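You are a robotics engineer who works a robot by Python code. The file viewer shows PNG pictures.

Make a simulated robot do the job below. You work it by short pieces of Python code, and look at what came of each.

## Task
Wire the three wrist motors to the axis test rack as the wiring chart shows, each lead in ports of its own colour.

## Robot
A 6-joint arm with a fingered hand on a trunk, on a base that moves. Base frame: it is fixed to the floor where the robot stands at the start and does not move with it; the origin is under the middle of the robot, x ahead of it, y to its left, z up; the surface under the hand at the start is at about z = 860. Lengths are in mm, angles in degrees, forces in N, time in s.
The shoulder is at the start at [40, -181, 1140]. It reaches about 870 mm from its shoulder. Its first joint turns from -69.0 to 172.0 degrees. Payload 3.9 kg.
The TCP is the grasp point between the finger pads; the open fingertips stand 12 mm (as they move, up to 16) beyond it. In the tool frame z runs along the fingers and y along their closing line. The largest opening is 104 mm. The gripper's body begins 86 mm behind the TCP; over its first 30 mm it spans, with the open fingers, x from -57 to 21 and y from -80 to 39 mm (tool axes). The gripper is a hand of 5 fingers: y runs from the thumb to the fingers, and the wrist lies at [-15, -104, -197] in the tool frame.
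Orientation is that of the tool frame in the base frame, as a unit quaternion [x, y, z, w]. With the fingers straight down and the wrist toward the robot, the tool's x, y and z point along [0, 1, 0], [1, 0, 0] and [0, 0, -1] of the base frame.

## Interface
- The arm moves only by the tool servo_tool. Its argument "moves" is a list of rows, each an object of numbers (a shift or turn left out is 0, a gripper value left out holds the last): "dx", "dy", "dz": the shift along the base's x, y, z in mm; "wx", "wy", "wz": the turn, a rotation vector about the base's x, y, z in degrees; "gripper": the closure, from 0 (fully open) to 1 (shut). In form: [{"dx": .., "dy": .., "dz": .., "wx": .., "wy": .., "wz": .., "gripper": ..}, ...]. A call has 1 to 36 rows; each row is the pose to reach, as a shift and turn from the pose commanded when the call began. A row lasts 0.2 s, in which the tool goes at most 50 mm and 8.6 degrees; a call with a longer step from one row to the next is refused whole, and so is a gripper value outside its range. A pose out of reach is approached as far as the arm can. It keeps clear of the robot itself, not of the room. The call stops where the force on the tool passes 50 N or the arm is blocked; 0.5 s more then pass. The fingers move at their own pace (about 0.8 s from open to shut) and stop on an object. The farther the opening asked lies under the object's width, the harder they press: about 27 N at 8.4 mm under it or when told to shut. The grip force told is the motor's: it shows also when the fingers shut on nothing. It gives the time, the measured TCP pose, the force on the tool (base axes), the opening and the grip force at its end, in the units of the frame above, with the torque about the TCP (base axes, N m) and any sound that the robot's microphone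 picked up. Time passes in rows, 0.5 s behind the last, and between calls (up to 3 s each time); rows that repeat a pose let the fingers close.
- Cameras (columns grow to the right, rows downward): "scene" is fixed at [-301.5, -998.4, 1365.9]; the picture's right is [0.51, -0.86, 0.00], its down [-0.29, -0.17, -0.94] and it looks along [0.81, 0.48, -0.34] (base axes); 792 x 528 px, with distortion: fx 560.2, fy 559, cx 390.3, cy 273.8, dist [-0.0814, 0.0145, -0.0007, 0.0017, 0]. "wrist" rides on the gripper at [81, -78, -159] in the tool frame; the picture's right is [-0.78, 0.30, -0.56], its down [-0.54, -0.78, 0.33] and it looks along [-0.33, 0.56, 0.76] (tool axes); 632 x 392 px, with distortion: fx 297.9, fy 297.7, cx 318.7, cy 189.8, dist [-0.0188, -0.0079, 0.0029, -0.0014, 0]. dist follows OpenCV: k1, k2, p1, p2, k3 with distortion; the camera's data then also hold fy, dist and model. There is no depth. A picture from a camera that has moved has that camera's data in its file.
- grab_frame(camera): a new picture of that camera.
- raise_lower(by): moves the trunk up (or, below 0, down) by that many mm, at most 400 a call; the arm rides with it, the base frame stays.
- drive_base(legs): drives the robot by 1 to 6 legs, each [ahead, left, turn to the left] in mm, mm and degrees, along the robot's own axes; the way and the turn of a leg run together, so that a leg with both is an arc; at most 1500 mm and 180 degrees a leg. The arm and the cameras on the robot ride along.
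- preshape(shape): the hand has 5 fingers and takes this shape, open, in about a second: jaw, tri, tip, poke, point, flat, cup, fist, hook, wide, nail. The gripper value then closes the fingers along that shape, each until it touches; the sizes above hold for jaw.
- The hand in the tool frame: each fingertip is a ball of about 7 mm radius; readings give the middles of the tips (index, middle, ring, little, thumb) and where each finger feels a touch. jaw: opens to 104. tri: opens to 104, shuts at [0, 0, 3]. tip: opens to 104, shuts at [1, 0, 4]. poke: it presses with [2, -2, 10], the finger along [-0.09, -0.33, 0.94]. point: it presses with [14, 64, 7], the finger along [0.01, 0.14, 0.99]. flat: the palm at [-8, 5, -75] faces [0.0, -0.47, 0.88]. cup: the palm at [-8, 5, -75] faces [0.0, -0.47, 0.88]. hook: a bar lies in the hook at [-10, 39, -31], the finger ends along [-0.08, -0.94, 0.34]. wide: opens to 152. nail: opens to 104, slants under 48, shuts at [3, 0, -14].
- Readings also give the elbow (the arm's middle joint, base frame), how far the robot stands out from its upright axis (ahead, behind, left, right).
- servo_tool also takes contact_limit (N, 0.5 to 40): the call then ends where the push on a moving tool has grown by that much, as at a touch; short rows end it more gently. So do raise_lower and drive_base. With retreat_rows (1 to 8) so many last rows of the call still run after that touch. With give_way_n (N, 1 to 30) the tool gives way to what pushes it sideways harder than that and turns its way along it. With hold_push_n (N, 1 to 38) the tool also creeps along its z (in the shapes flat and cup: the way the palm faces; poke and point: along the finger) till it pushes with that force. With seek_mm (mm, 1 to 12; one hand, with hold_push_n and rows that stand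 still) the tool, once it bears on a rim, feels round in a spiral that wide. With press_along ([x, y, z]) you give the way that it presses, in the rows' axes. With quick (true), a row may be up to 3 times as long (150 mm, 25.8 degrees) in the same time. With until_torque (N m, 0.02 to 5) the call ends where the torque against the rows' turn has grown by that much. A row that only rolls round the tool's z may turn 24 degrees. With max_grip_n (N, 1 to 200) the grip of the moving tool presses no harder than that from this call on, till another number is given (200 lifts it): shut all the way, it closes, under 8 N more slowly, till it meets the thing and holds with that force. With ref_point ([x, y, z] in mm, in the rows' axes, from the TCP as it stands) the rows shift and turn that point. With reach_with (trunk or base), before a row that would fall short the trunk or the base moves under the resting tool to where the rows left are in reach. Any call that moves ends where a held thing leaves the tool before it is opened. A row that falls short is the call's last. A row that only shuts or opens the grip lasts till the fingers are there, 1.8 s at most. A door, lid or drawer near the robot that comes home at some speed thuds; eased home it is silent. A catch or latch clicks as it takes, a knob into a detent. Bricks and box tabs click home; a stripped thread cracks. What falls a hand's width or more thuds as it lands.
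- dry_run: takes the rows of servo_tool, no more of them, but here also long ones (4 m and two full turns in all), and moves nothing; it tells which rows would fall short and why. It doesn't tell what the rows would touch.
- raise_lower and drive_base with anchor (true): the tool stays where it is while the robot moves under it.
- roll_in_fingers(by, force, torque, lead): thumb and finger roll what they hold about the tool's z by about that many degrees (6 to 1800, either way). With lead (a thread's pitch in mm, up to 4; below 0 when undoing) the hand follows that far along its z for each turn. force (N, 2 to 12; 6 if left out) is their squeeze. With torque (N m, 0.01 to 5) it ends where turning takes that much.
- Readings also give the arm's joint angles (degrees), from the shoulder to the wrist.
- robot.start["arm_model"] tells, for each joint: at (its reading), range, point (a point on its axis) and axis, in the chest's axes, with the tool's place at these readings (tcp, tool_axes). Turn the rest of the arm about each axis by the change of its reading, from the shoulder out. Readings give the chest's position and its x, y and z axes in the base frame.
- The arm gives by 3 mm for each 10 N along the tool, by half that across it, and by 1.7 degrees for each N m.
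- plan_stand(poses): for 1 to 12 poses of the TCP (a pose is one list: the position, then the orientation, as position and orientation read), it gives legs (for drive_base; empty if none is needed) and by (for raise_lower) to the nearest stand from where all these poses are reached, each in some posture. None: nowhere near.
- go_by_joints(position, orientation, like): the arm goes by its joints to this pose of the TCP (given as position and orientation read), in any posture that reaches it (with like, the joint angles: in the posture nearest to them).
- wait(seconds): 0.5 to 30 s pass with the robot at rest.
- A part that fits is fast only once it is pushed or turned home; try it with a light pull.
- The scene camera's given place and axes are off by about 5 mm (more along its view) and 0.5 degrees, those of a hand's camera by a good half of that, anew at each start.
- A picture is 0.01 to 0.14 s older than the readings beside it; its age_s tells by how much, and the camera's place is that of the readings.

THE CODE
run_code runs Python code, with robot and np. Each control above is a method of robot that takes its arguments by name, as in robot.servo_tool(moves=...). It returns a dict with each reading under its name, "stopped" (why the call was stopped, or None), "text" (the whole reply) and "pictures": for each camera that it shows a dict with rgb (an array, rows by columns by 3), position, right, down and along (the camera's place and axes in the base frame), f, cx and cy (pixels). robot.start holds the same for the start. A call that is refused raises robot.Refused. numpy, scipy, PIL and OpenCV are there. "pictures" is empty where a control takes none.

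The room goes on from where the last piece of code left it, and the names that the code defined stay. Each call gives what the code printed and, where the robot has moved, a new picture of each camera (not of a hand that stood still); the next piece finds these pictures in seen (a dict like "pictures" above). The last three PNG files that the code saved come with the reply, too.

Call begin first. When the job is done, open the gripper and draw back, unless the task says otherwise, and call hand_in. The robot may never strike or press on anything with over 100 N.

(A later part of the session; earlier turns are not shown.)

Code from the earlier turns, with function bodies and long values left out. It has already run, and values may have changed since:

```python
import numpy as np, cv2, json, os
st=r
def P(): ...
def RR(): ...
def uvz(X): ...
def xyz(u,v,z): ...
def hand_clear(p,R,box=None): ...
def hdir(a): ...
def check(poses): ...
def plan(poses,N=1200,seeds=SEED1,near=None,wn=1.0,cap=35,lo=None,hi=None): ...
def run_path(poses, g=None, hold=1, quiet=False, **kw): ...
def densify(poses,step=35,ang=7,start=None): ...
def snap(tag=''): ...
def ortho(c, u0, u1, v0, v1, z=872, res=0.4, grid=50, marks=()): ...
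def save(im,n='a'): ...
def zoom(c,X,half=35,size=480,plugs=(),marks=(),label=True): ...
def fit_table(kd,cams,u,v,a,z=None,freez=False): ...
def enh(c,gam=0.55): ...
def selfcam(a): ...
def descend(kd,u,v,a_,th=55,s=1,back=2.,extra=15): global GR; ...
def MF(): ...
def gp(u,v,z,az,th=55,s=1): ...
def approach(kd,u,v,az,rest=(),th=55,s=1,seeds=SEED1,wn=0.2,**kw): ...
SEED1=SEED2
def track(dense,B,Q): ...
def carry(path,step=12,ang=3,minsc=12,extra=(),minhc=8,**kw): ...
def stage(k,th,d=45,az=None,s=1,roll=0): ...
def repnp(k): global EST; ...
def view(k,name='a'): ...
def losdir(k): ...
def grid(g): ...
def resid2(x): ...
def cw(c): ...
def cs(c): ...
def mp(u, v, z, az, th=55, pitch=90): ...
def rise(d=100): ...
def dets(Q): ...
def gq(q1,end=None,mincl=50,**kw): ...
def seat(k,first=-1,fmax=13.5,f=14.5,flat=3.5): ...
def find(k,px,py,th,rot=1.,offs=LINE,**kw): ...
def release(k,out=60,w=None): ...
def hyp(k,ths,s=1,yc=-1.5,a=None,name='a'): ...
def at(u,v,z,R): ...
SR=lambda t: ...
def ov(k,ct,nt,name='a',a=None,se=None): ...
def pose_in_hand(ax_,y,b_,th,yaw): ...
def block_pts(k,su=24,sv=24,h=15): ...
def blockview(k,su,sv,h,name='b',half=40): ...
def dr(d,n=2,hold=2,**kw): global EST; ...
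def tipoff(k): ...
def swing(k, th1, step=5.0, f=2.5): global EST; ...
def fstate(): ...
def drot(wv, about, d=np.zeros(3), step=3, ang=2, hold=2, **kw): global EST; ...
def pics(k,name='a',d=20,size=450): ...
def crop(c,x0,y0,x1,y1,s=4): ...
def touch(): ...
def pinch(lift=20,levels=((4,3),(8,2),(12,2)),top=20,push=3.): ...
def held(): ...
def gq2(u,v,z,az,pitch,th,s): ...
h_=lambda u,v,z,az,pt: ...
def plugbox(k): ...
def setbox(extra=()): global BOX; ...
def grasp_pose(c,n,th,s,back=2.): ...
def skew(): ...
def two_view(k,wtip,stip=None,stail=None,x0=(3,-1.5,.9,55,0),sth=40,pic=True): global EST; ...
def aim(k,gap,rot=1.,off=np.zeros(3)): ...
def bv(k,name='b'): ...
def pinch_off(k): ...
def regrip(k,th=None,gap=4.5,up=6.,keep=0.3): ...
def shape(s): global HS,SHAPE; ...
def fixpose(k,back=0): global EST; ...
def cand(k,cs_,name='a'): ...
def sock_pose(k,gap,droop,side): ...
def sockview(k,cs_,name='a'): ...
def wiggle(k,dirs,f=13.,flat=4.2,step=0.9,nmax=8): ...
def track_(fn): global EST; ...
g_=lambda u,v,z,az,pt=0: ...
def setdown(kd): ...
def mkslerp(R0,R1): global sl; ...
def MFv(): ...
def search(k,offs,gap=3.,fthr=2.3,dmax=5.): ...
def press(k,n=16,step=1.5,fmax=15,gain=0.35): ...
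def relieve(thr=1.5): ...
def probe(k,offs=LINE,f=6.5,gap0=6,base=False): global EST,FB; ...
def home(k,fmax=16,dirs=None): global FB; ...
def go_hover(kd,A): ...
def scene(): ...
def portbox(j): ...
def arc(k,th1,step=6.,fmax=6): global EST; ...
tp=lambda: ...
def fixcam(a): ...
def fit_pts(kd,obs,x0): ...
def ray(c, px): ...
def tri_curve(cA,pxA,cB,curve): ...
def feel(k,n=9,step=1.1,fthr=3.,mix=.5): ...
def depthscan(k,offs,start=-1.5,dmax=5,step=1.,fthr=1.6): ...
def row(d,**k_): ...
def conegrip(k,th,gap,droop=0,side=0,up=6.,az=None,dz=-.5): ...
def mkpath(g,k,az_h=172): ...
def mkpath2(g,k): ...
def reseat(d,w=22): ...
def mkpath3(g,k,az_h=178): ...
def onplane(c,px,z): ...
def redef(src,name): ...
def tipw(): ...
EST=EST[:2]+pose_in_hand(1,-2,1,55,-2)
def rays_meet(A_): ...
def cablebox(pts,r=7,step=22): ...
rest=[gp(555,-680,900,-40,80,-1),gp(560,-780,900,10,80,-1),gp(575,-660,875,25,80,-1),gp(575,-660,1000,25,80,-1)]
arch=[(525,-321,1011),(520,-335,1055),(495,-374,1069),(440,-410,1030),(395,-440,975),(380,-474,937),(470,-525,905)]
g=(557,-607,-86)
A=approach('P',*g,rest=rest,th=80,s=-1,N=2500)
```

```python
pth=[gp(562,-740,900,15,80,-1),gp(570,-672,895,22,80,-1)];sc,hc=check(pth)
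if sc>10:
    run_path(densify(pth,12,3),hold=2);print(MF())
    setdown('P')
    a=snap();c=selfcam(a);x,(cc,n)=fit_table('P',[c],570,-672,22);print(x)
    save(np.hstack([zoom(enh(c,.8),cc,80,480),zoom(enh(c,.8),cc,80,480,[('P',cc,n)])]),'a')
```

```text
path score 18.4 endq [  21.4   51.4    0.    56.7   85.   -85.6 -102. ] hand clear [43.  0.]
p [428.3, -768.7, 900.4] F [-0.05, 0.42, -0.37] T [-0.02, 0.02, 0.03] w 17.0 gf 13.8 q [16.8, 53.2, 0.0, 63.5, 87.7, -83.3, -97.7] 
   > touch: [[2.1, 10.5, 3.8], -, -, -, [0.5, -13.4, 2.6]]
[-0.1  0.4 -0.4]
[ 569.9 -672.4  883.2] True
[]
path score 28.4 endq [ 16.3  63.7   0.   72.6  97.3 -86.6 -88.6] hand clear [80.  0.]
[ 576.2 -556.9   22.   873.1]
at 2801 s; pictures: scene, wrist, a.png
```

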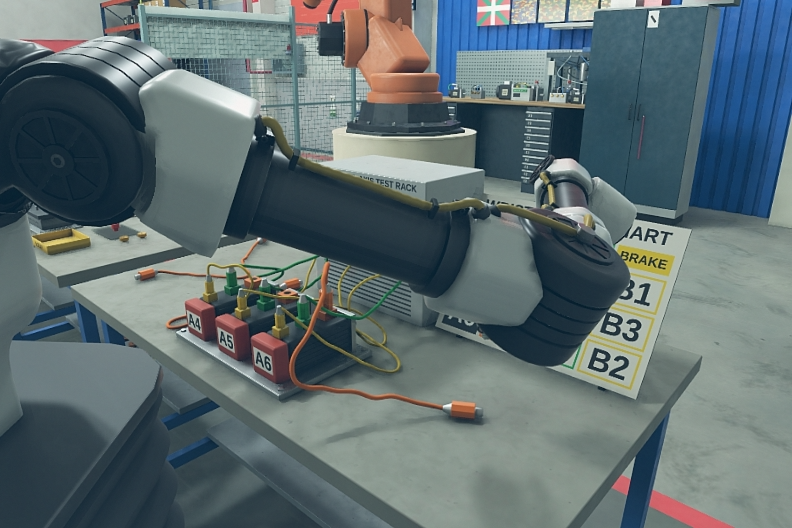

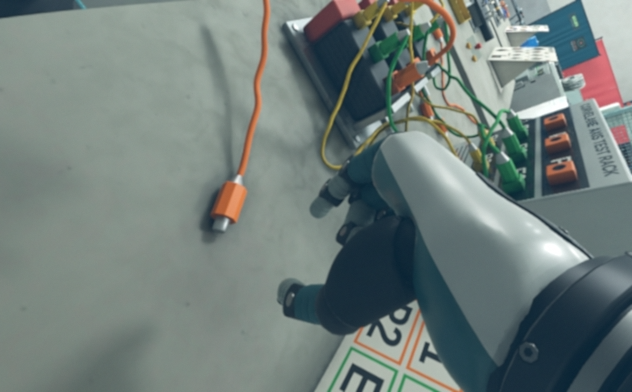

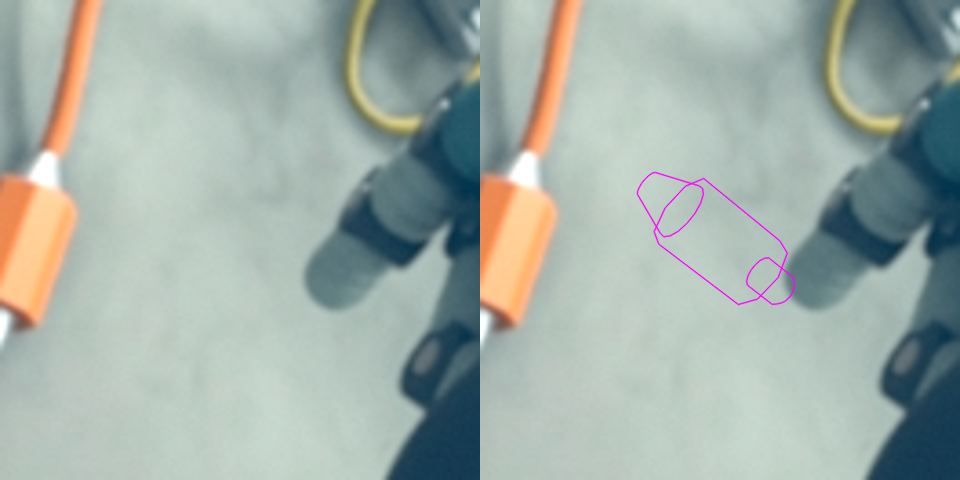

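```python
x,(cc,n)=fit_table('P',[c],530,-622,-60);print(x);se=scene();x2,_=fit_table('P',[se],530,-622,-60);print(x2)
print('bend',uvz(rays_meet([(c,(267,2)),(se,(305,387))])),'mid',uvz(rays_meet([(c,(258,100)),(se,(378,397))])),'top',uvz(rays_meet([(c,(452,35)),(se,(327,262))])))
g=tuple(x[:3]);T=cc-33*n;print(uvz(T))
arch=[(525,-321,1011),(515,-335,1055),(480,-365,1069),(420,-390,1035),(365,-415,985),(345,-450,945),(430,-520,910)]
setbox(cablebox(arch,step=35,r=9))
save(np.hstack([zoom(enh(c,.8),cc,60,480,[('P',cc,n)]),zoom(enh(se,.8),xyz(450,-470,950),190,480,marks=[xyz(*q) for q in arch])]),'a')
Tn=T+hdir(135)*14
def piv(az,z): q=uvz(Tn+33*hdir(az));return gp(q[0],q[1],z,az,80,-1)
rest=[piv(-30,895),piv(0,895),piv(30,875),piv(30,1000)]
A=approach('P',*g,rest=rest,th=80,s=-1,N=2500)
q=uvz(Tn+33*hdir(30));A3=approach('P',q[0],q[1],30,rest=[gp(560,-560,1080,20,52)],th=50,s=1,N=2000)
```

```text
[ 533.8 -627.7  -60.1  873.1]
[ 535.  -624.8  -58.4  873.1]
bend [ 362.3 -454.7  917.9] mid [ 455.6 -520.1  883.6] top [ 510.1 -346.8 1057.4]
[ 517.4 -599.1  873.1]
hand clear [21.  0.]
stand [ -90.8 -659.4   50.2  195. ] score 27.7 q0 [ -0.8  50.5   0.  116.3  23.1 -82.1  35.8] q1 [ 20.7  49.7   0.   87.7  81.2 -87.3 -70.2]
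hand clear [10. 12.]
stand [ -7.2 -29.3 -18.9 191.7] score 26.2 q0 [ 38.2  16.8   0.   69.3  19.3 -56.1  48.1] q1 [ 44.   10.2   0.   70.5   1.2 -64.1  60.7]
at 2801 s; pictures: a.png
```

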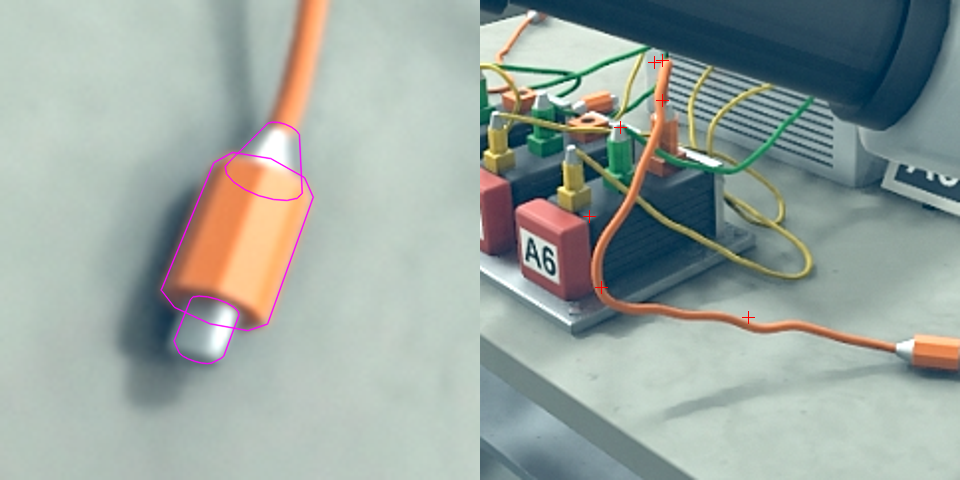

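```python
arch=[(525,-321,1011),(520,-330,1045),(505,-350,1058),(460,-380,1040),(410,-405,1000),(370,-430,955),(362,-455,918),(455,-520,884)]
setbox(cablebox(arch,step=30,r=8))
res_={}
for th,az in((50,-55),(58,-55),(58,-48)):
    res_[th,az]=approach('P',534,-628,az,rest=[gp(560,-600,1000,-35,th)],th=th,s=1,N=2500)
```

```text
hand clear [10. 12.]
stand [  20.  -660.    68.9    1.2] score -1.0 q0 [  -4.6  120.8    0.   120.4  130.9 -114.  -103.8] q1 [ -13.3  129.6    0.   125.5  118.8 -103.1 -119. ]
hand clear [18.  0.]
stand [ -33.8 -517.5   51.4   32.5] score 11.4 q0 [ -16.1  126.     0.   114.   118.7 -103.6 -130.2] q1 [ -21.3  130.     0.   119.5  106.5  -94.9 -140.1]
hand clear [18.  0.]
stand [  13.8 -576.4   59.2   75.1] score 11.4 q0 [ -16.6  118.     0.   125.7  115.8 -103.1 -117. ] q1 [ -27.8  129.9    0.   124.9  110.6  -89.5 -127.6]
at 2801 s; pictures: none, as the robot has not moved
```

```python
go_hover('P',A);descend('P',*g,th=80,s=-1,back=0.,extra=13);print(MF(),touch())
pinch(top=14,push=0,up=3.5,lift=12)
pth=[piv(-30,888),piv(0,888),piv(32,886)];sc,hc=check(pth)
if sc>10 and st['grip_width']>12:
    run_path(densify(pth,12,4),hold=2);print(MF())
    setdown('P')
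    a=snap();c=selfcam(a);q=uvz(Tn+33*hdir(30));x,(cc,n)=fit_table('P',[c],q[0],q[1],30);print(q,x)
    save(np.hstack([zoom(enh(c,.8),cc,80,480),zoom(enh(c,.8),cc,80,480,[('P',cc,n)])]),'b')
```

```text
repose clear 121 ['J', 'H', 'D', 'J']
  q err 0.4
  q err 0.4
p [403.4, -718.5, 1027.7] F [-0.31, -0.01, 0.29] T [0.02, -0.02, -0.01] w 45.0 gf 0.0 q [0.0, 50.0, 0.0, 117.2, 22.6, -83.6, 35.5] 
base [ -91.4 -657.2   49.9  193.8]
path score 27.7 endq [ -3.7  30.7   0.  106.3   5.9 -71.5  27. ] hand clear [55.  0.]
plug [ 531.9 -626.8  -58.9  873.1]
plug [ 533.7 -626.6  -58.8  873.1]
[ 0.5  0.2 -0.2] []
touch z [870.1 922.  873.1] ['touch: [[2.9, 27.5, 11.4], -, -, -, -]'] [0.8, -0.7, 1.4]
4 19.5 3.8 877.6 [ 0.8 35.3  1.3] [-0.1 -1.   3.8]
8 19.5 8.1 877.7 [ 0.5 34.7  0.8] [ 1.2 -1.   3.8]
12 18.9 12.2 877.6 [ 0.7 32.8  0.7] [-0.2 -0.3  3.8]
13.0 18.4 12.7 881.0 [ 0.5 33.5  1.3] [-0.  -0.6  3.4]
14 17.8 14.0 880.9 [ 1.3 32.9  1.1] [ 0.4 -0.9  3.4]
[ 0.8 32.8  1.3] [ 0.1 -1.   3.4]
p [401.0, -717.8, 892.8] F [0.52, 0.09, 0.09] T [0.02, -0.01, -0.01] w 17.9 gf 14.0 q [-1.3, 32.7, 0.0, 99.8, 10.0, -68.6, 23.6] 
   > touch: [[-0.1, 12.0, 4.0], -, -, -, [0.7, -12.2, 3.3]]
in hand [-2.4 -0.8  1.1 80.  -1.2]
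['touch: [[-0.8, 12.0, 3.8], -, -, -, [-0.8, -12.3, 3.4]]'] 17.9 14.0
path score 31.3 endq [ 21.5  39.2   0.   71.5  72.4 -83.7 -86.9] hand clear [34.  0.]
p [413.8, -666.3, 889.5] F [-0.01, 0.21, -0.23] T [0.0, 0.0, -0.02] w 17.5 gf 13.8 q [20.3, 39.7, 0.0, 73.8, 72.5, -83.4, -85.2] 
   > touch: [[0.7, 11.4, 3.6], -, -, -, [0.2, -11.4, 3.8]]
[-0.1  0.2 -0.2]
[ 535.5 -572.1  876.4] True
[]
path score 26.0 endq [ 21.7  48.3   0.   85.9  80.6 -89.  -73.4] hand clear [73.  0.]
[ 536.  -572.7  873.1] [ 538.3 -570.   -43.2  873.1]
at 2848 s; pictures: scene, wrist, a.png, b.png
```

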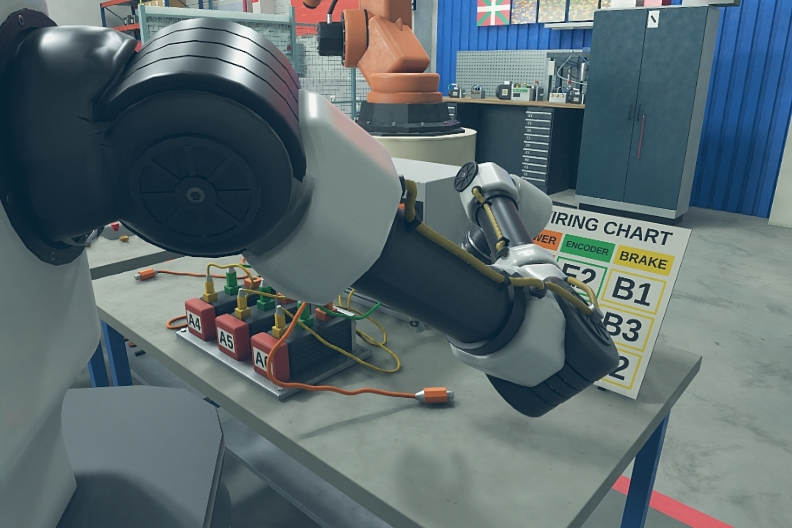

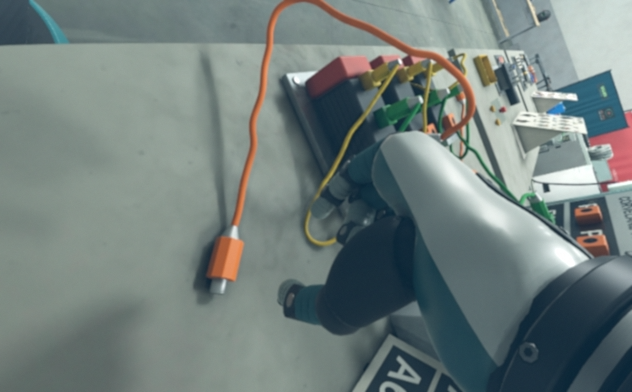

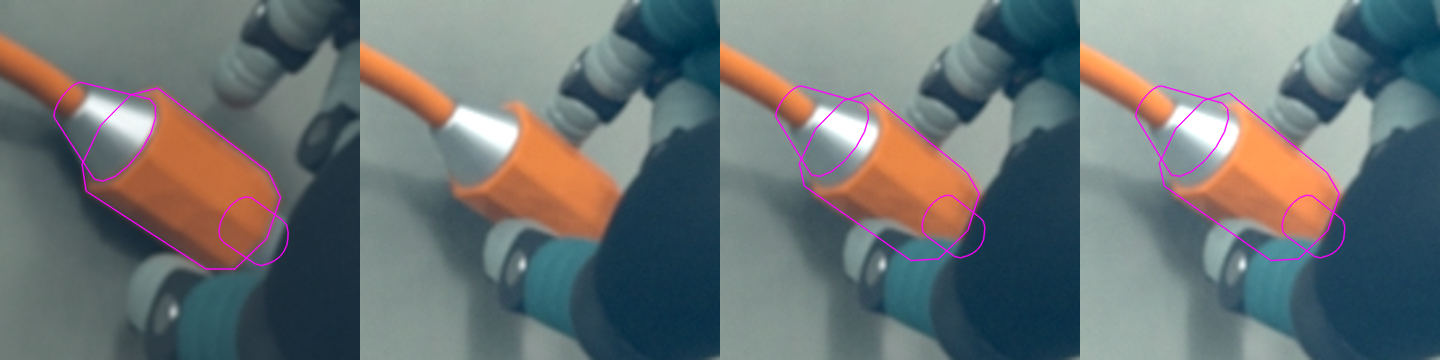

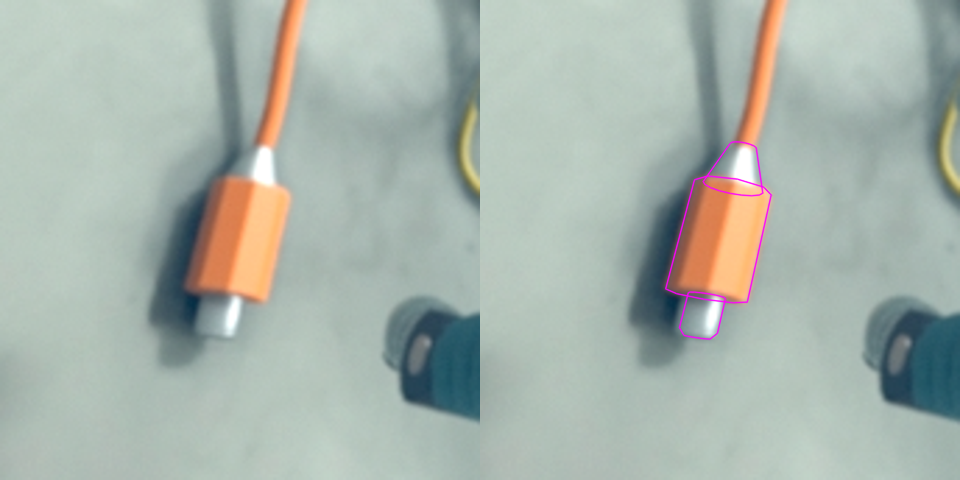

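```python
se=scene();k='P2'
pts=[((270,30),(272,378)),((310,1),(270,355)),((385,35),(283,331)),((440,57),(302,309)),((250,150),(355,391))]
for a_,b_ in pts: print(uvz(rays_meet([(c,a_),(se,b_)])))
setbox()
for gg in((538,-570,-43),(600,-610,-42),(650,-610,-30)):
    for th in(50,62):
        print(gg,th,end=' ');approach('P',*gg,th=th,s=1,N=2000)
for th in(60,70):
    print(th,hand_clear(*stage(k,th,-14,s=-1)),end=' ');plan([stage(k,th,30,s=-1),stage(k,th,-14,s=-1)],N=2000,wn=.05)
print(SEED1)
```

```text
[ 333.4 -419.   924.2]
[ 334.8 -409.3  969.1]
[ 392.3 -364.5  992.4]
[ 437.9 -363.7 1026.6]
[ 447.3 -483.3  879.5]
(538, -570, -43) 50 hand clear [10. 12.]
stand [ -41.4 -633.    71.4   57.5] score 9.0 q0 [ -24.3  124.3    0.   111.3  117.1 -103.6 -120.6] q1 [ -42.9  130.3    0.   107.4  117.8  -86.1 -121.4]
(538, -570, -43) 62 hand clear [18.  0.]
stand [  20.  -659.8   73.    55.2] score 13.5 q0 [ -14.4  122.     0.   118.2  125.9 -101.5 -119.6] q1 [ -32.8  126.5    0.   116.1  122.8  -83.9 -121.5]
(600, -610, -42) 50 hand clear [10. 12.]
stand [-180.7 -257.4   44.4  -52.3] score 21.8 q0 [ -20.6  119.     0.    42.8 -100.6   93.2  -30.1] q1 [-31.3 116.2   0.   45.4 -95.8  85.7 -21.5]
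(600, -610, -42) 62 hand clear [18.  0.]
stand [ -3.6  75.8  17.5 -55.3] score 20.1 q0 [-25.5 119.5   0.   52.7  87.6 -77.1 137.1] q1 [-32.4 115.6   0.   58.5  85.  -70.4 146.9]
(650, -610, -30) 50 hand clear [10. 12.]
stand [ -20.  -516.3   52.4   28. ] score 11.7 q0 [ -21.6  124.4    0.   111.1   92.  -101.2 -146.8] q1 [ -37.6  127.6    0.   108.8   91.   -87.8 -140. ]
(650, -610, -30) 62 hand clear [18.  0.]
stand [ 20.  -64.8  28.8 195. ] score 22.1 q0 [  6.9  61.    0.   68.3  16.  -92.9 139.8] q1 [ 13.8  49.6   0.   52.    3.3 -80.7 138.4]
60 (np.float64(13.074312160404702), 12) stand [ -69.9 -530.7   68.5  195. ] score 43.9 q0 [ 30.1  47.9   0.   85.3  39.6 -71.1 -35.5] q1 [ 39.   46.2   0.   71.6  40.  -69.1 -45.6]
70 (np.float64(1.3974188536958536), 12) stand [ -36.2 -557.8   72.6  195. ] score 39.5 q0 [ 28.6  53.2   0.   86.2  49.  -74.9 -27.3] q1 [ 38.1  50.6   0.   72.3  47.9 -74.7 -38.1]
[[ 20. 100.   0.  90. 100. -70.  10.]
 [ 35.  40.   0.  75.  10. -60.   0.]
 [ 35.  40.   0.  75.  20. -60.  90.]
 [ 25.  40.   0.  85.  60. -60. -90.]
 [ 55.  40.   0.  40. -10. -65. 105.]
 [-20. 105.   0.  50.  70. -55. 135.]
 [ 10.  80.   0.  45.  30. -70. 125.]]
at 2848 s; pictures: none, as the robot has not moved
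```

```python
arch=[(525,-321,1011),(520,-328,1042),(495,-345,1052),(438,-364,1027),(392,-365,992),(335,-409,969),(333,-419,924),(447,-483,880)]
setbox(cablebox(arch,step=30,r=7))
SE2=np.array([[-25,119,0,53,88,-77,137],[7,61,0,68,16,-93,140],[-10,90,0,60,50,-80,135.]])
res_={}
for th in(62,68,76):
    print(th,end=' ');res_[th]=approach('P',538,-570,-42,rest=[gp(570,-620,900,-25,th)],th=th,s=1,N=3500,seeds=SE2,wn=.03)
```

```text
62 hand clear [18.  0.]
stand [-166.4 -234.9   49.3  118.1] score 6.6 q0 [  -3.5   89.3    0.    59.7 -128.3  106.7  -24. ] q1 [  -6.6   77.6    0.    49.8 -139.8   81.4  -37.3]
68 hand clear [19.  0.]
stand [-131.2 -248.6   49.7  190.1] score 8.5 q0 [ -12.2   85.5    0.    61.5 -121.6  102.7  -20. ] q1 [  -3.9   69.     0.    47.  -145.1   81.6  -39.9]
76 hand clear [20.  0.]
stand [  8.7  50.6   5.6 -39.1] score 9.0 q0 [-28.7 136.4   0.   69.2 106.2 -81.7 137.3] q1 [-45.7 131.5   0.   62.9 101.9 -57.5 127.8]
at 2848 s; pictures: none, as the robot has not moved
```

```python
ARCH=cablebox(arch,step=30,r=7)
loop=[(476,-92,1005),(530,-112,1000),(590,-100,965),(598,-50,935),(580,-20,925),(558,-45,940),(565,-110,985),(600,-180,1010),(680,-230,1045)]
setbox(ARCH+cablebox(loop,step=30,r=5))
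g=(701,5,-7);k='A5P'
rest=[gp(690,60,940,-10,50),gp(680,200,960,-10,50)]
A=approach('P',*g,rest=rest,th=52,s=1,N=2500)
if A[2]>18:
    rise(120);go_hover('P',A)
    a=snap();c=selfcam(a);x,(cc,n)=fit_table('P',[c],*g);print(x,MF())
    save(np.hstack([zoom(enh(c,.8),cc,90,480),zoom(enh(c,.8),cc,90,480,[('P',cc,n)])]),'a')
```

```text
hand clear [11. 14.]
stand [  4.2 482.5  18.1 171.5] score 32.8 q0 [ 29.7  38.1   0.   65.9 -11.6 -74.5 116. ] q1 [ 27.8  12.5   0.   70.5 -38.5 -82.2 127.6]
path score 17.2 endq [ 31.2  55.1   0.   92.1  87.9 -97.8 -62.1] hand clear [156.   0.]
repose clear 25 ['H', 'D', 'J', 'T']
repose clear 25 ['H', 'D', 'J', 'T']
repose clear 67 ['J', 'H', 'T', 'D', 'J']
  q err 0.3
  q err 0.5
p [653.2, -125.0, 1106.8] F [0.37, -0.2, -0.13] T [-0.04, 0.01, 0.0] w 46.0 gf 0.2 q [25.7, 47.6, 0.0, 82.9, -1.9, -89.0, 114.3] 
base [ -1.3 490.7  18.9 171.2]
path score 27.4 endq [ 27.3  32.4   0.   50.8 -19.6 -59.7 125.9] hand clear [25. 14.]
[701.6   4.6  -7.  873.1] [0.2 0.  0.3]
at 2874 s; pictures: scene, wrist, a.png
```

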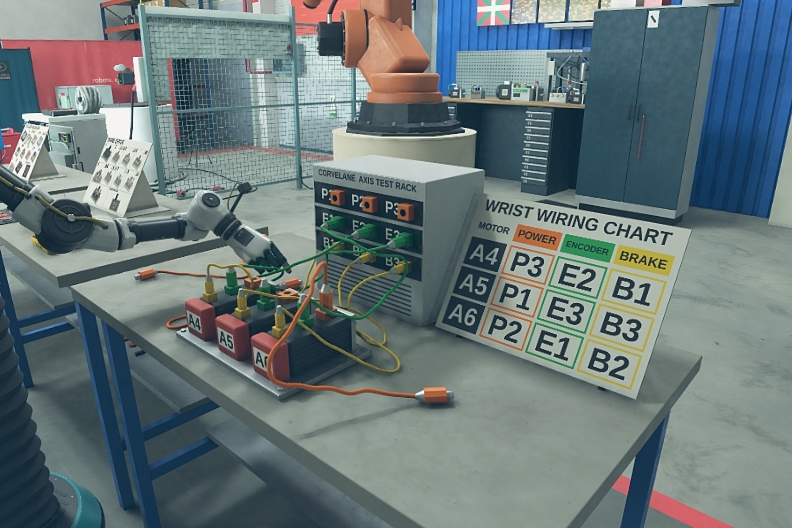

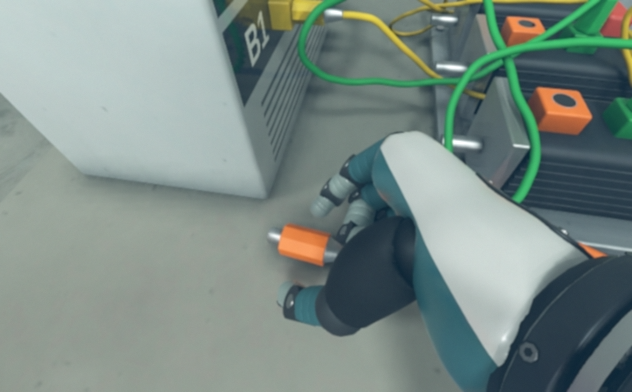

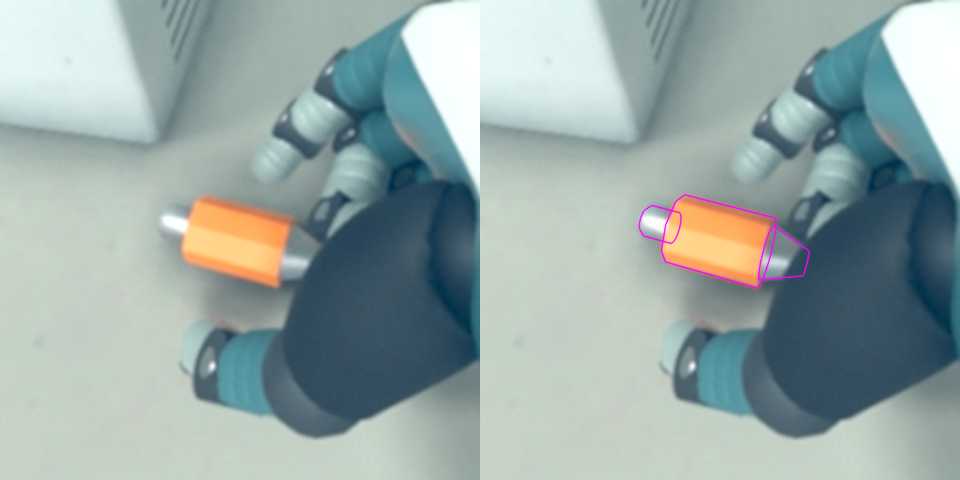

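```python
descend('P',*g,th=52,s=1,back=3.,extra=13);print(MF(),touch())
if np.linalg.norm(MFv())<1.5 and not st['stopped']:
    pinch(top=14,push=0,up=3.5)
```

```text
plug [701.6   4.6  -7.1 873.1]
plug [700.6   3.6  -7.3 873.1]
[ 0.1 -0.3 -0. ] []
touch z [870.2 905.2 871.4] ['touch: [[-5.0, 26.8, 11.0], -, -, -, -]'] [-0.2, 0.3, -0.1]
4 20.2 3.7 876.4 [-0.5 33.8  2.3] [ 0.  -1.3  3.2]
8 17.7 8.2 876.4 [-0.5 33.8  2.3] [ 0.  -1.3  3.2]
12 17.7 12.1 876.4 [ 0.7 34.   1.9] [ 0.6 -1.2  3. ]
13.0 17.1 13.2 878.0 [-0.6 33.4  0. ] [-0.1 -0.6  3.6]
14 17.1 14.3 878.0 [-0.1 32.9 -0.5] [ 1.  -0.5  3.6]
[ 0.5 33.2  0.9] [ 1.4 -0.4  4.2]
p [681.2, -131.2, 898.1] F [-0.16, -0.2, -0.32] T [0.0, -0.02, 0.04] w 17.2 gf 13.8 q [28.9, 33.1, 0.0, 45.5, -18.2, -55.5, 126.1] 
   > touch: [[2.1, 11.8, 4.2], -, -, -, [0.9, -12.4, 3.0]]
in hand [ 4.4 -1.1  0.9 52.2 -0.3]
['touch: [[2.3, 11.8, 4.0], -, -, -, [2.5, -12.5, 3.6]]'] 17.0 14.4
at 2891 s; pictures: scene, wrist, a.png
```

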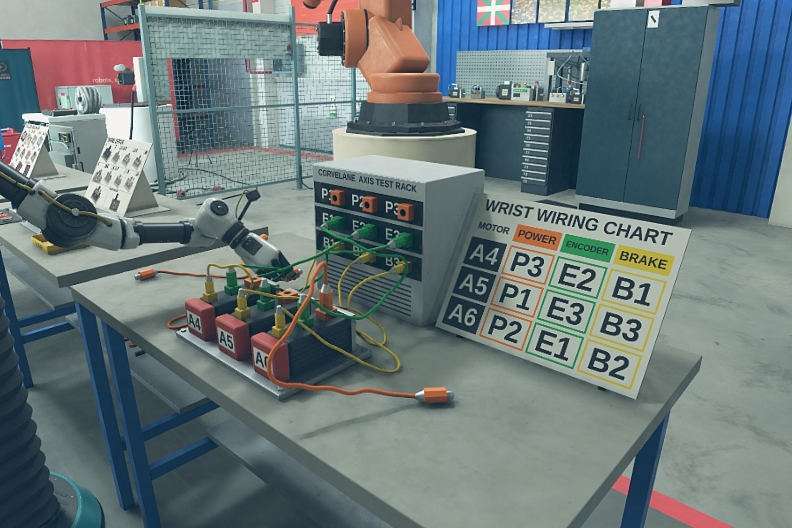

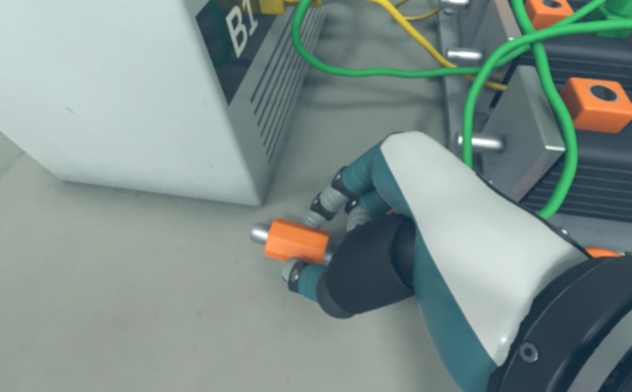

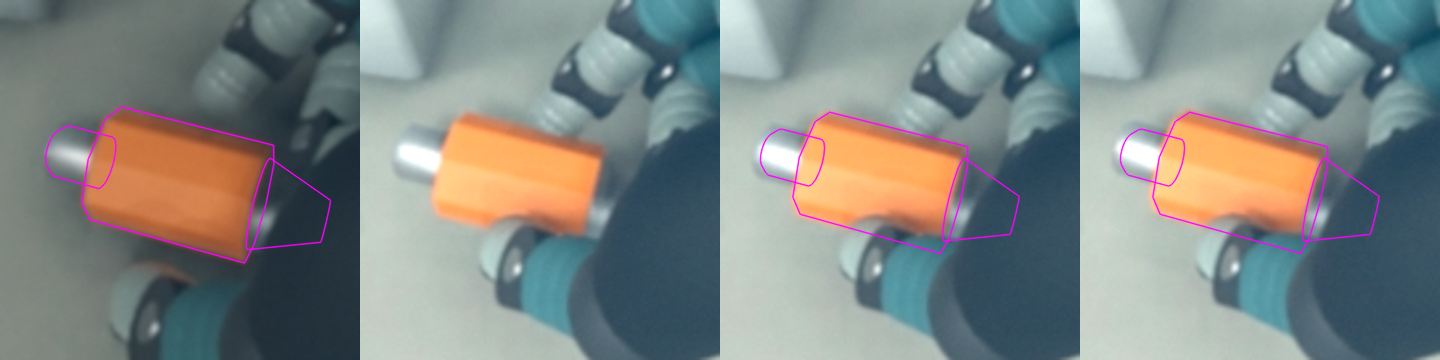

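```python
pth=[gp(700,70,915,-7,52),gp(700,190,990,-7,52)]
ok=carry(pth,minsc=16,thr=22,minhc=2);print(ok,touch(),MF())
a=snap();EST=(P(),RR())+EST[2:];k='A5P'
hyp(k,(52,64,76),yc=None)
se=scene();save(zoom(enh(se,.8),xyz(600,100,920),260,800),'b')
```

```text
p [721.8, 50.1, 995.2] F [-0.18, 0.37, -0.53] T [0.02, -0.04, 0.02] w 17.0 gf 13.7 q [32.2, 16.3, 0.0, 69.9, -33.6, -83.2, 120.4] 
   > touch: [[1.9, 12.4, 4.2], -, -, -, [1.8, -12.3, 3.1]]
True ['touch: [[1.9, 12.4, 4.2], -, -, -, [1.8, -12.3, 3.1]]'] [-0.2  0.3 -0.5]
52 [ 4.6 -1.   0.9 52.3  2.4]
64 [ 5.6 -1.3  1.1 63.8 -2.1]
76 [ 7.  -2.   1.2 75.2 -5.7]
at 2895 s; pictures: scene, wrist, a.png, b.png
```

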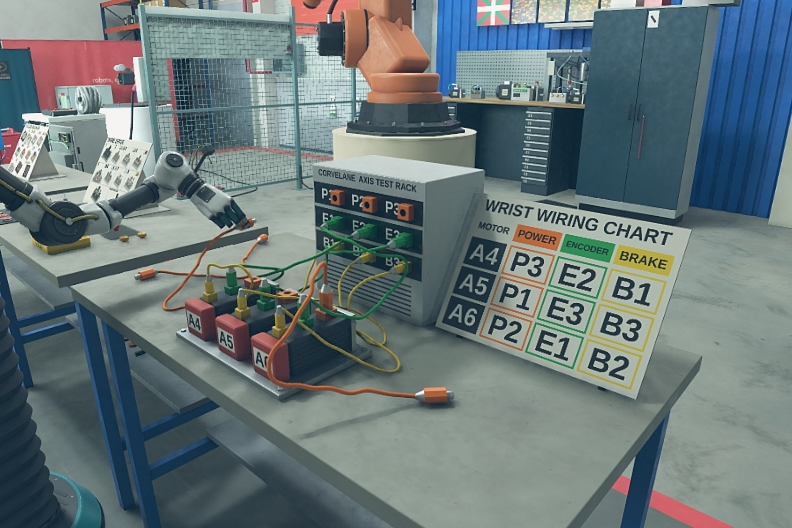

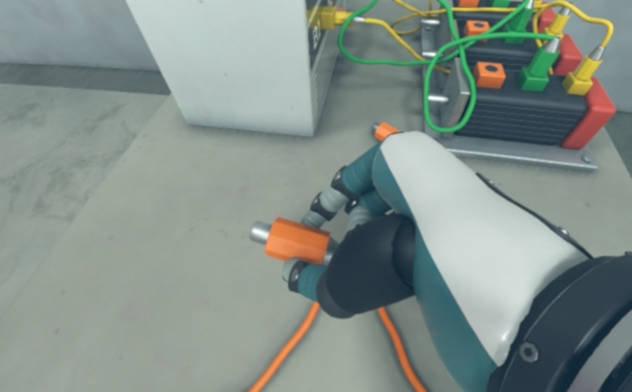

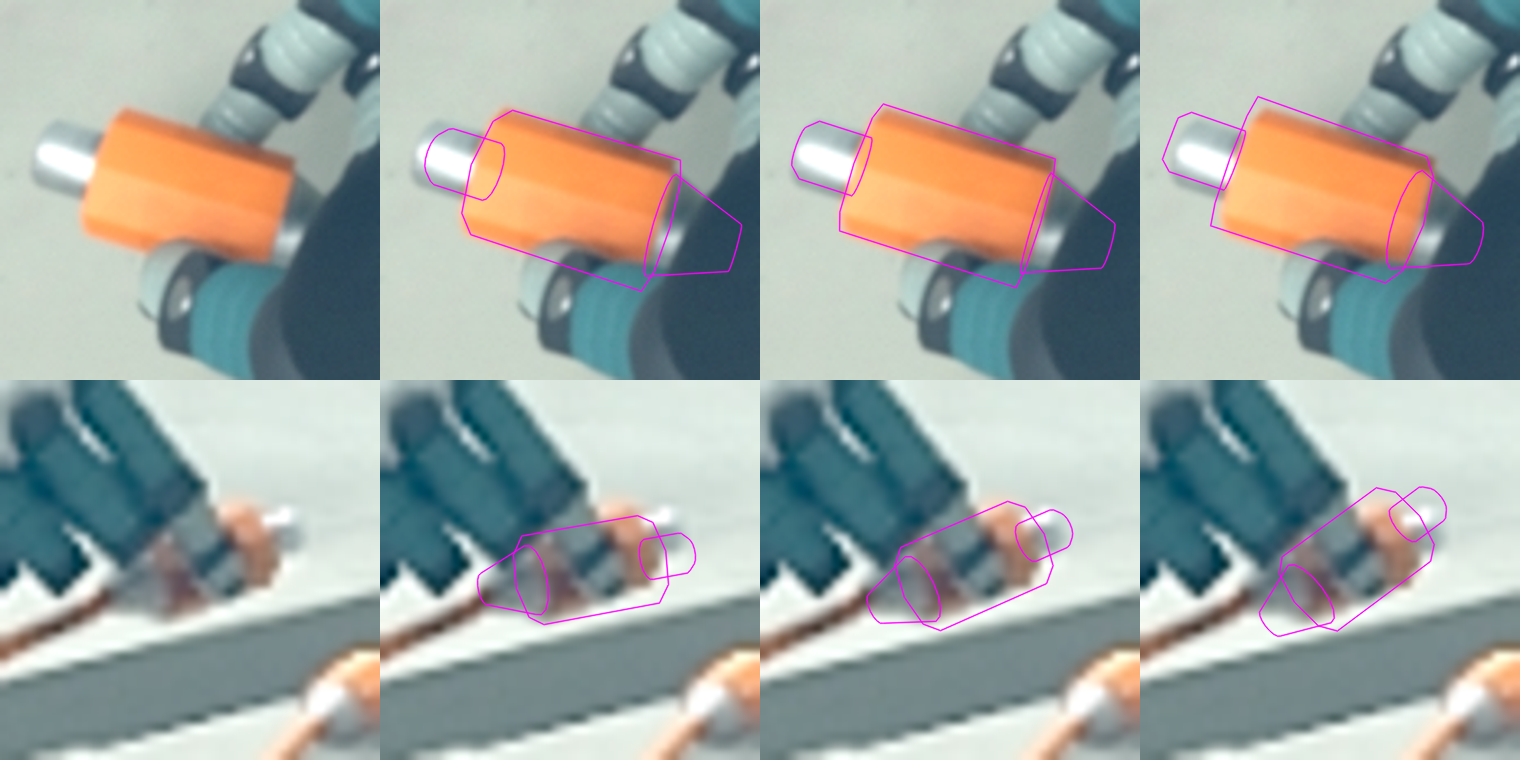

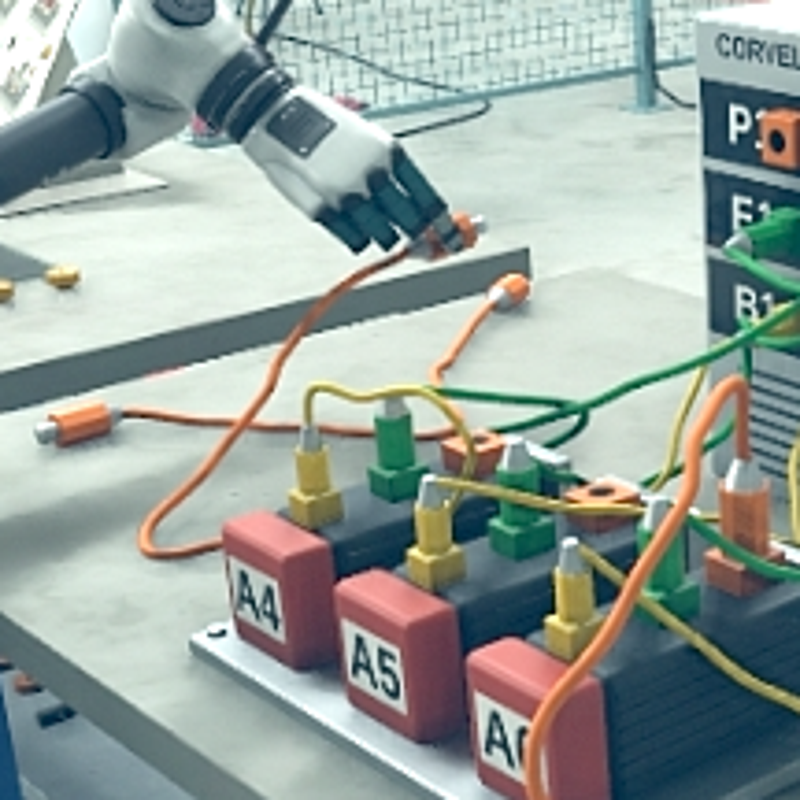

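```python
pth=[gp(720,290,1020,0,52),gp(740,400,1060,10,52)]
ok=carry(pth,minsc=16,thr=22,minhc=2);print(ok,touch(),MF())
a=snap();c=selfcam(a);save(ortho(a,350,800,-100,420,z=870,res=.6),'a')
se=scene();save(zoom(enh(se,.8),xyz(600,150,920),300,800),'b')
```

```text
p [800.7, 249.6, 1062.4] F [0.12, -0.08, -0.58] T [0.01, 0.03, 0.03] w 18.0 gf 14.3 q [45.8, -3.7, 0.0, 62.4, -46.6, -80.7, 110.3] 
   > touch: [[0.1, 11.9, 4.6], -, -, -, [1.2, -11.5, 3.0]]
True ['touch: [[0.1, 11.9, 4.6], -, -, -, [1.2, -11.5, 3.0]]'] [ 0.1 -0.1 -0.6]
at 2900 s; pictures: scene, wrist, a.png, b.png
```

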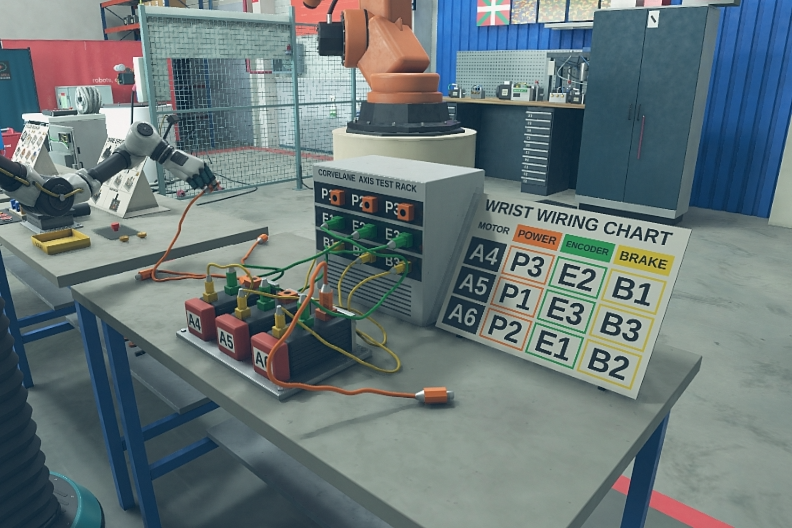

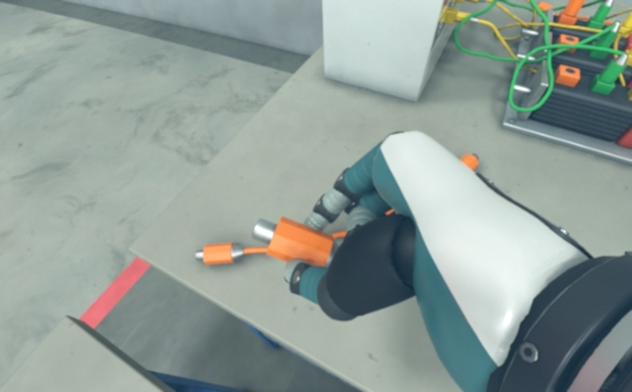

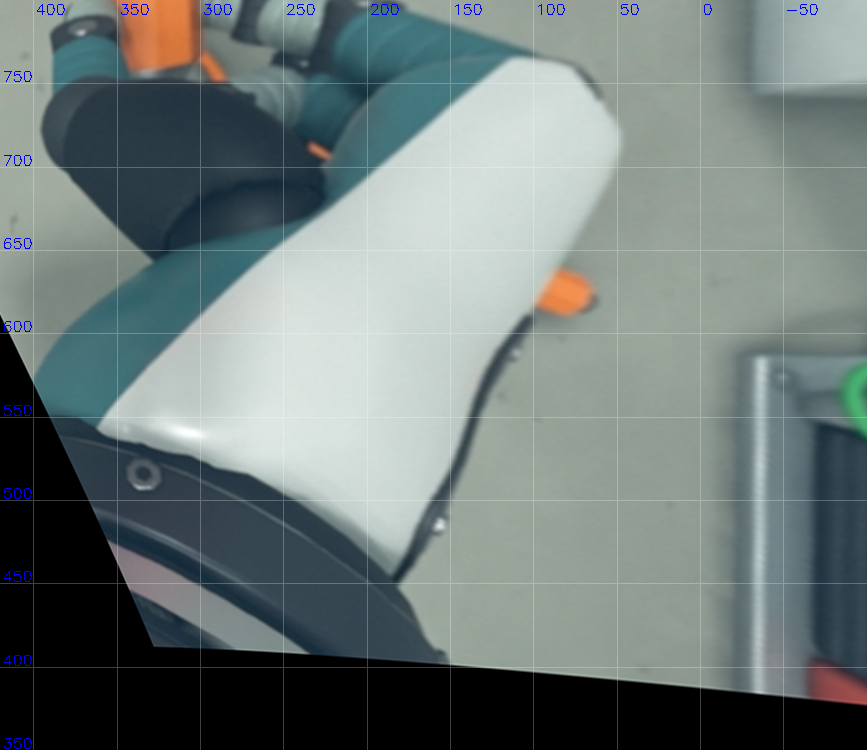

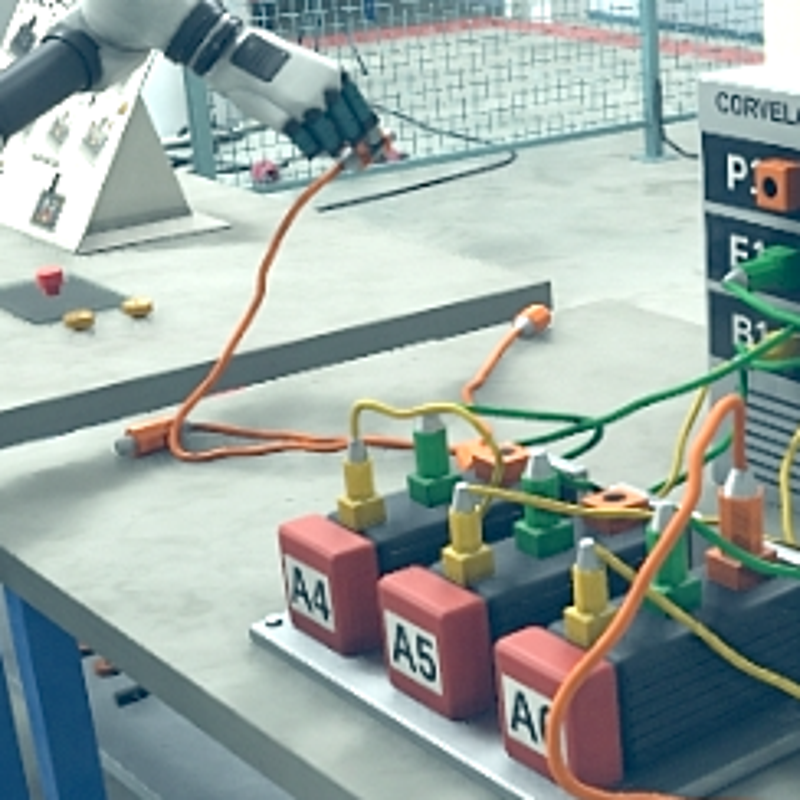

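```python
for az in(-75,-60):
    approach('P',618,95,az,rest=[gp(600,120,960,-30,50),gp(580,100,1050,10,50)],th=50,s=1,N=2500,wn=.05)
sc,hc=check([gp(780,300,960,5,52),gp(790,255,905,0,52)])
```

```text
hand clear [10. 12.]
stand [ -1.3 490.7  18.9 170.7] score -99.0 q0 [0. 0. 0. 0. 0. 0. 0.] q1 [0. 0. 0. 0. 0. 0. 0.]
hand clear [10. 12.]
stand [ 20.  645.8   2.6  32.9] score 11.8 q0 [  71.6   18.9    0.    35.7  -46.  -103.2  137.6] q1 [ 22.7  64.    0.  104.1  27.4 -80.6 104.9]
path score -99.0 endq [0. 0. 0. 0. 0. 0. 0.] hand clear [44. 12.]
at 2900 s; pictures: none, as the robot has not moved
```

```python
pth=[gp(660,370,1050,18,52),gp(575,325,1030,25,52)]
ok=carry(pth,minsc=16,thr=22,minhc=2);print(ok,touch(),MF())
se=scene();save(zoom(enh(se,.8),xyz(520,200,900),260,800),'b')
```

```text
p [624.4, 207.6, 1031.7] F [0.12, -0.34, -0.44] T [-0.02, 0.01, -0.02] w 18.1 gf 13.8 q [10.9, 3.9, 0.0, 115.6, -29.7, -86.3, 88.3] 
   > touch: [[0.7, 11.3, 4.3], -, -, -, [1.1, -12.4, 2.7]]
True ['touch: [[0.7, 11.3, 4.3], -, -, -, [1.1, -12.4, 2.7]]'] [ 0.2 -0.3 -0.4]
at 2905 s; pictures: scene, wrist, b.png
```

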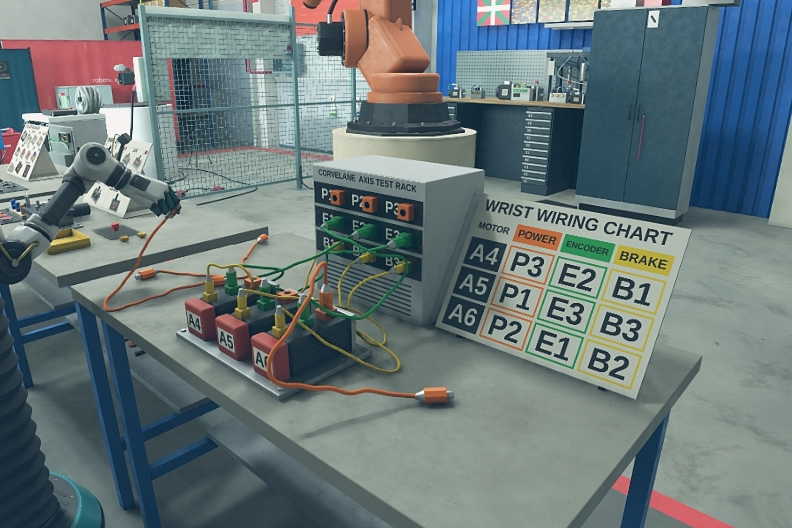

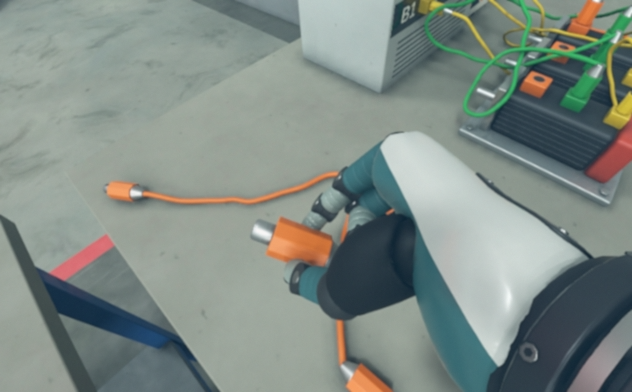

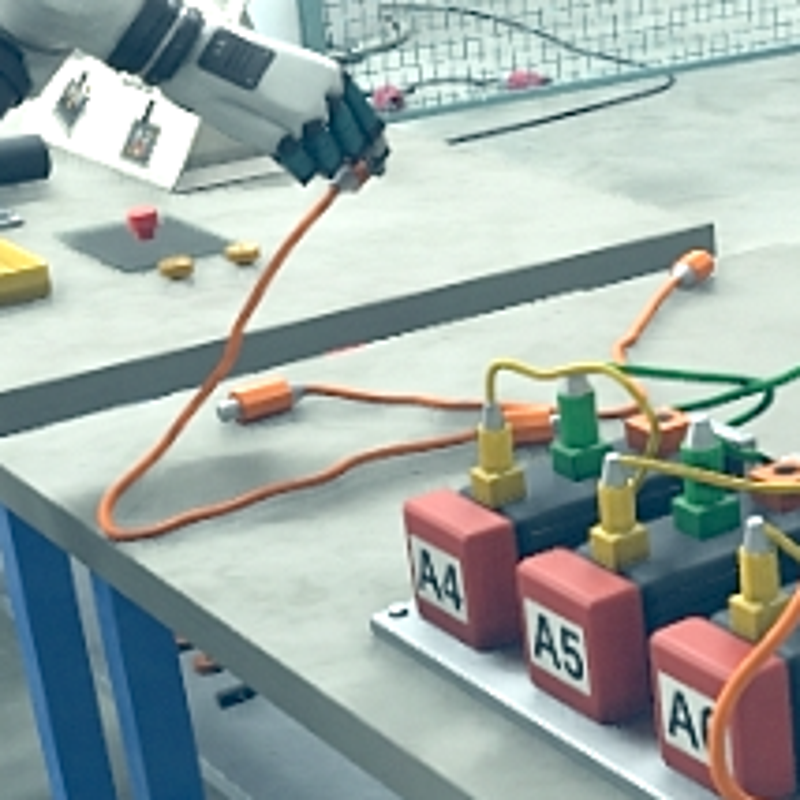

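```python
pth=[gp(625,315,950,22,52),gp(640,315,905,22,52)]
ok=carry(pth,extra=[gp(640,315,873,22,52)],minsc=16,thr=22,minhc=2);print(ok)
if ok:
    setdown('P');se=scene()
    a=snap();c=selfcam(a);save(ortho(a,330,900,-50,420,z=870,res=.7),'a')
    x,_=fit_table('P',[se],585,140,-25);print(x)
    save(zoom(enh(se,.8),xyz(560,200,900),260,800),'b')
```

```text
p [685.4, 182.5, 907.2] F [-0.18, -0.11, -0.55] T [-0.04, -0.04, 0.03] w 17.8 gf 13.8 q [12.6, 6.7, 0.0, 86.5, -32.2, -64.6, 105.1] 
   > touch: [[1.3, 11.2, 4.3], -, -, -, [0.9, -12.7, 2.8]]
True
[638.1 313.7 876.6] True
[]
path score 30.7 endq [ 17.1   8.8   0.   97.8 -27.  -78.   96.9] hand clear [66. 12.]
[586.5 168.3  10.3 873.1]
at 2917 s; pictures: scene, wrist, a.png, b.png
```

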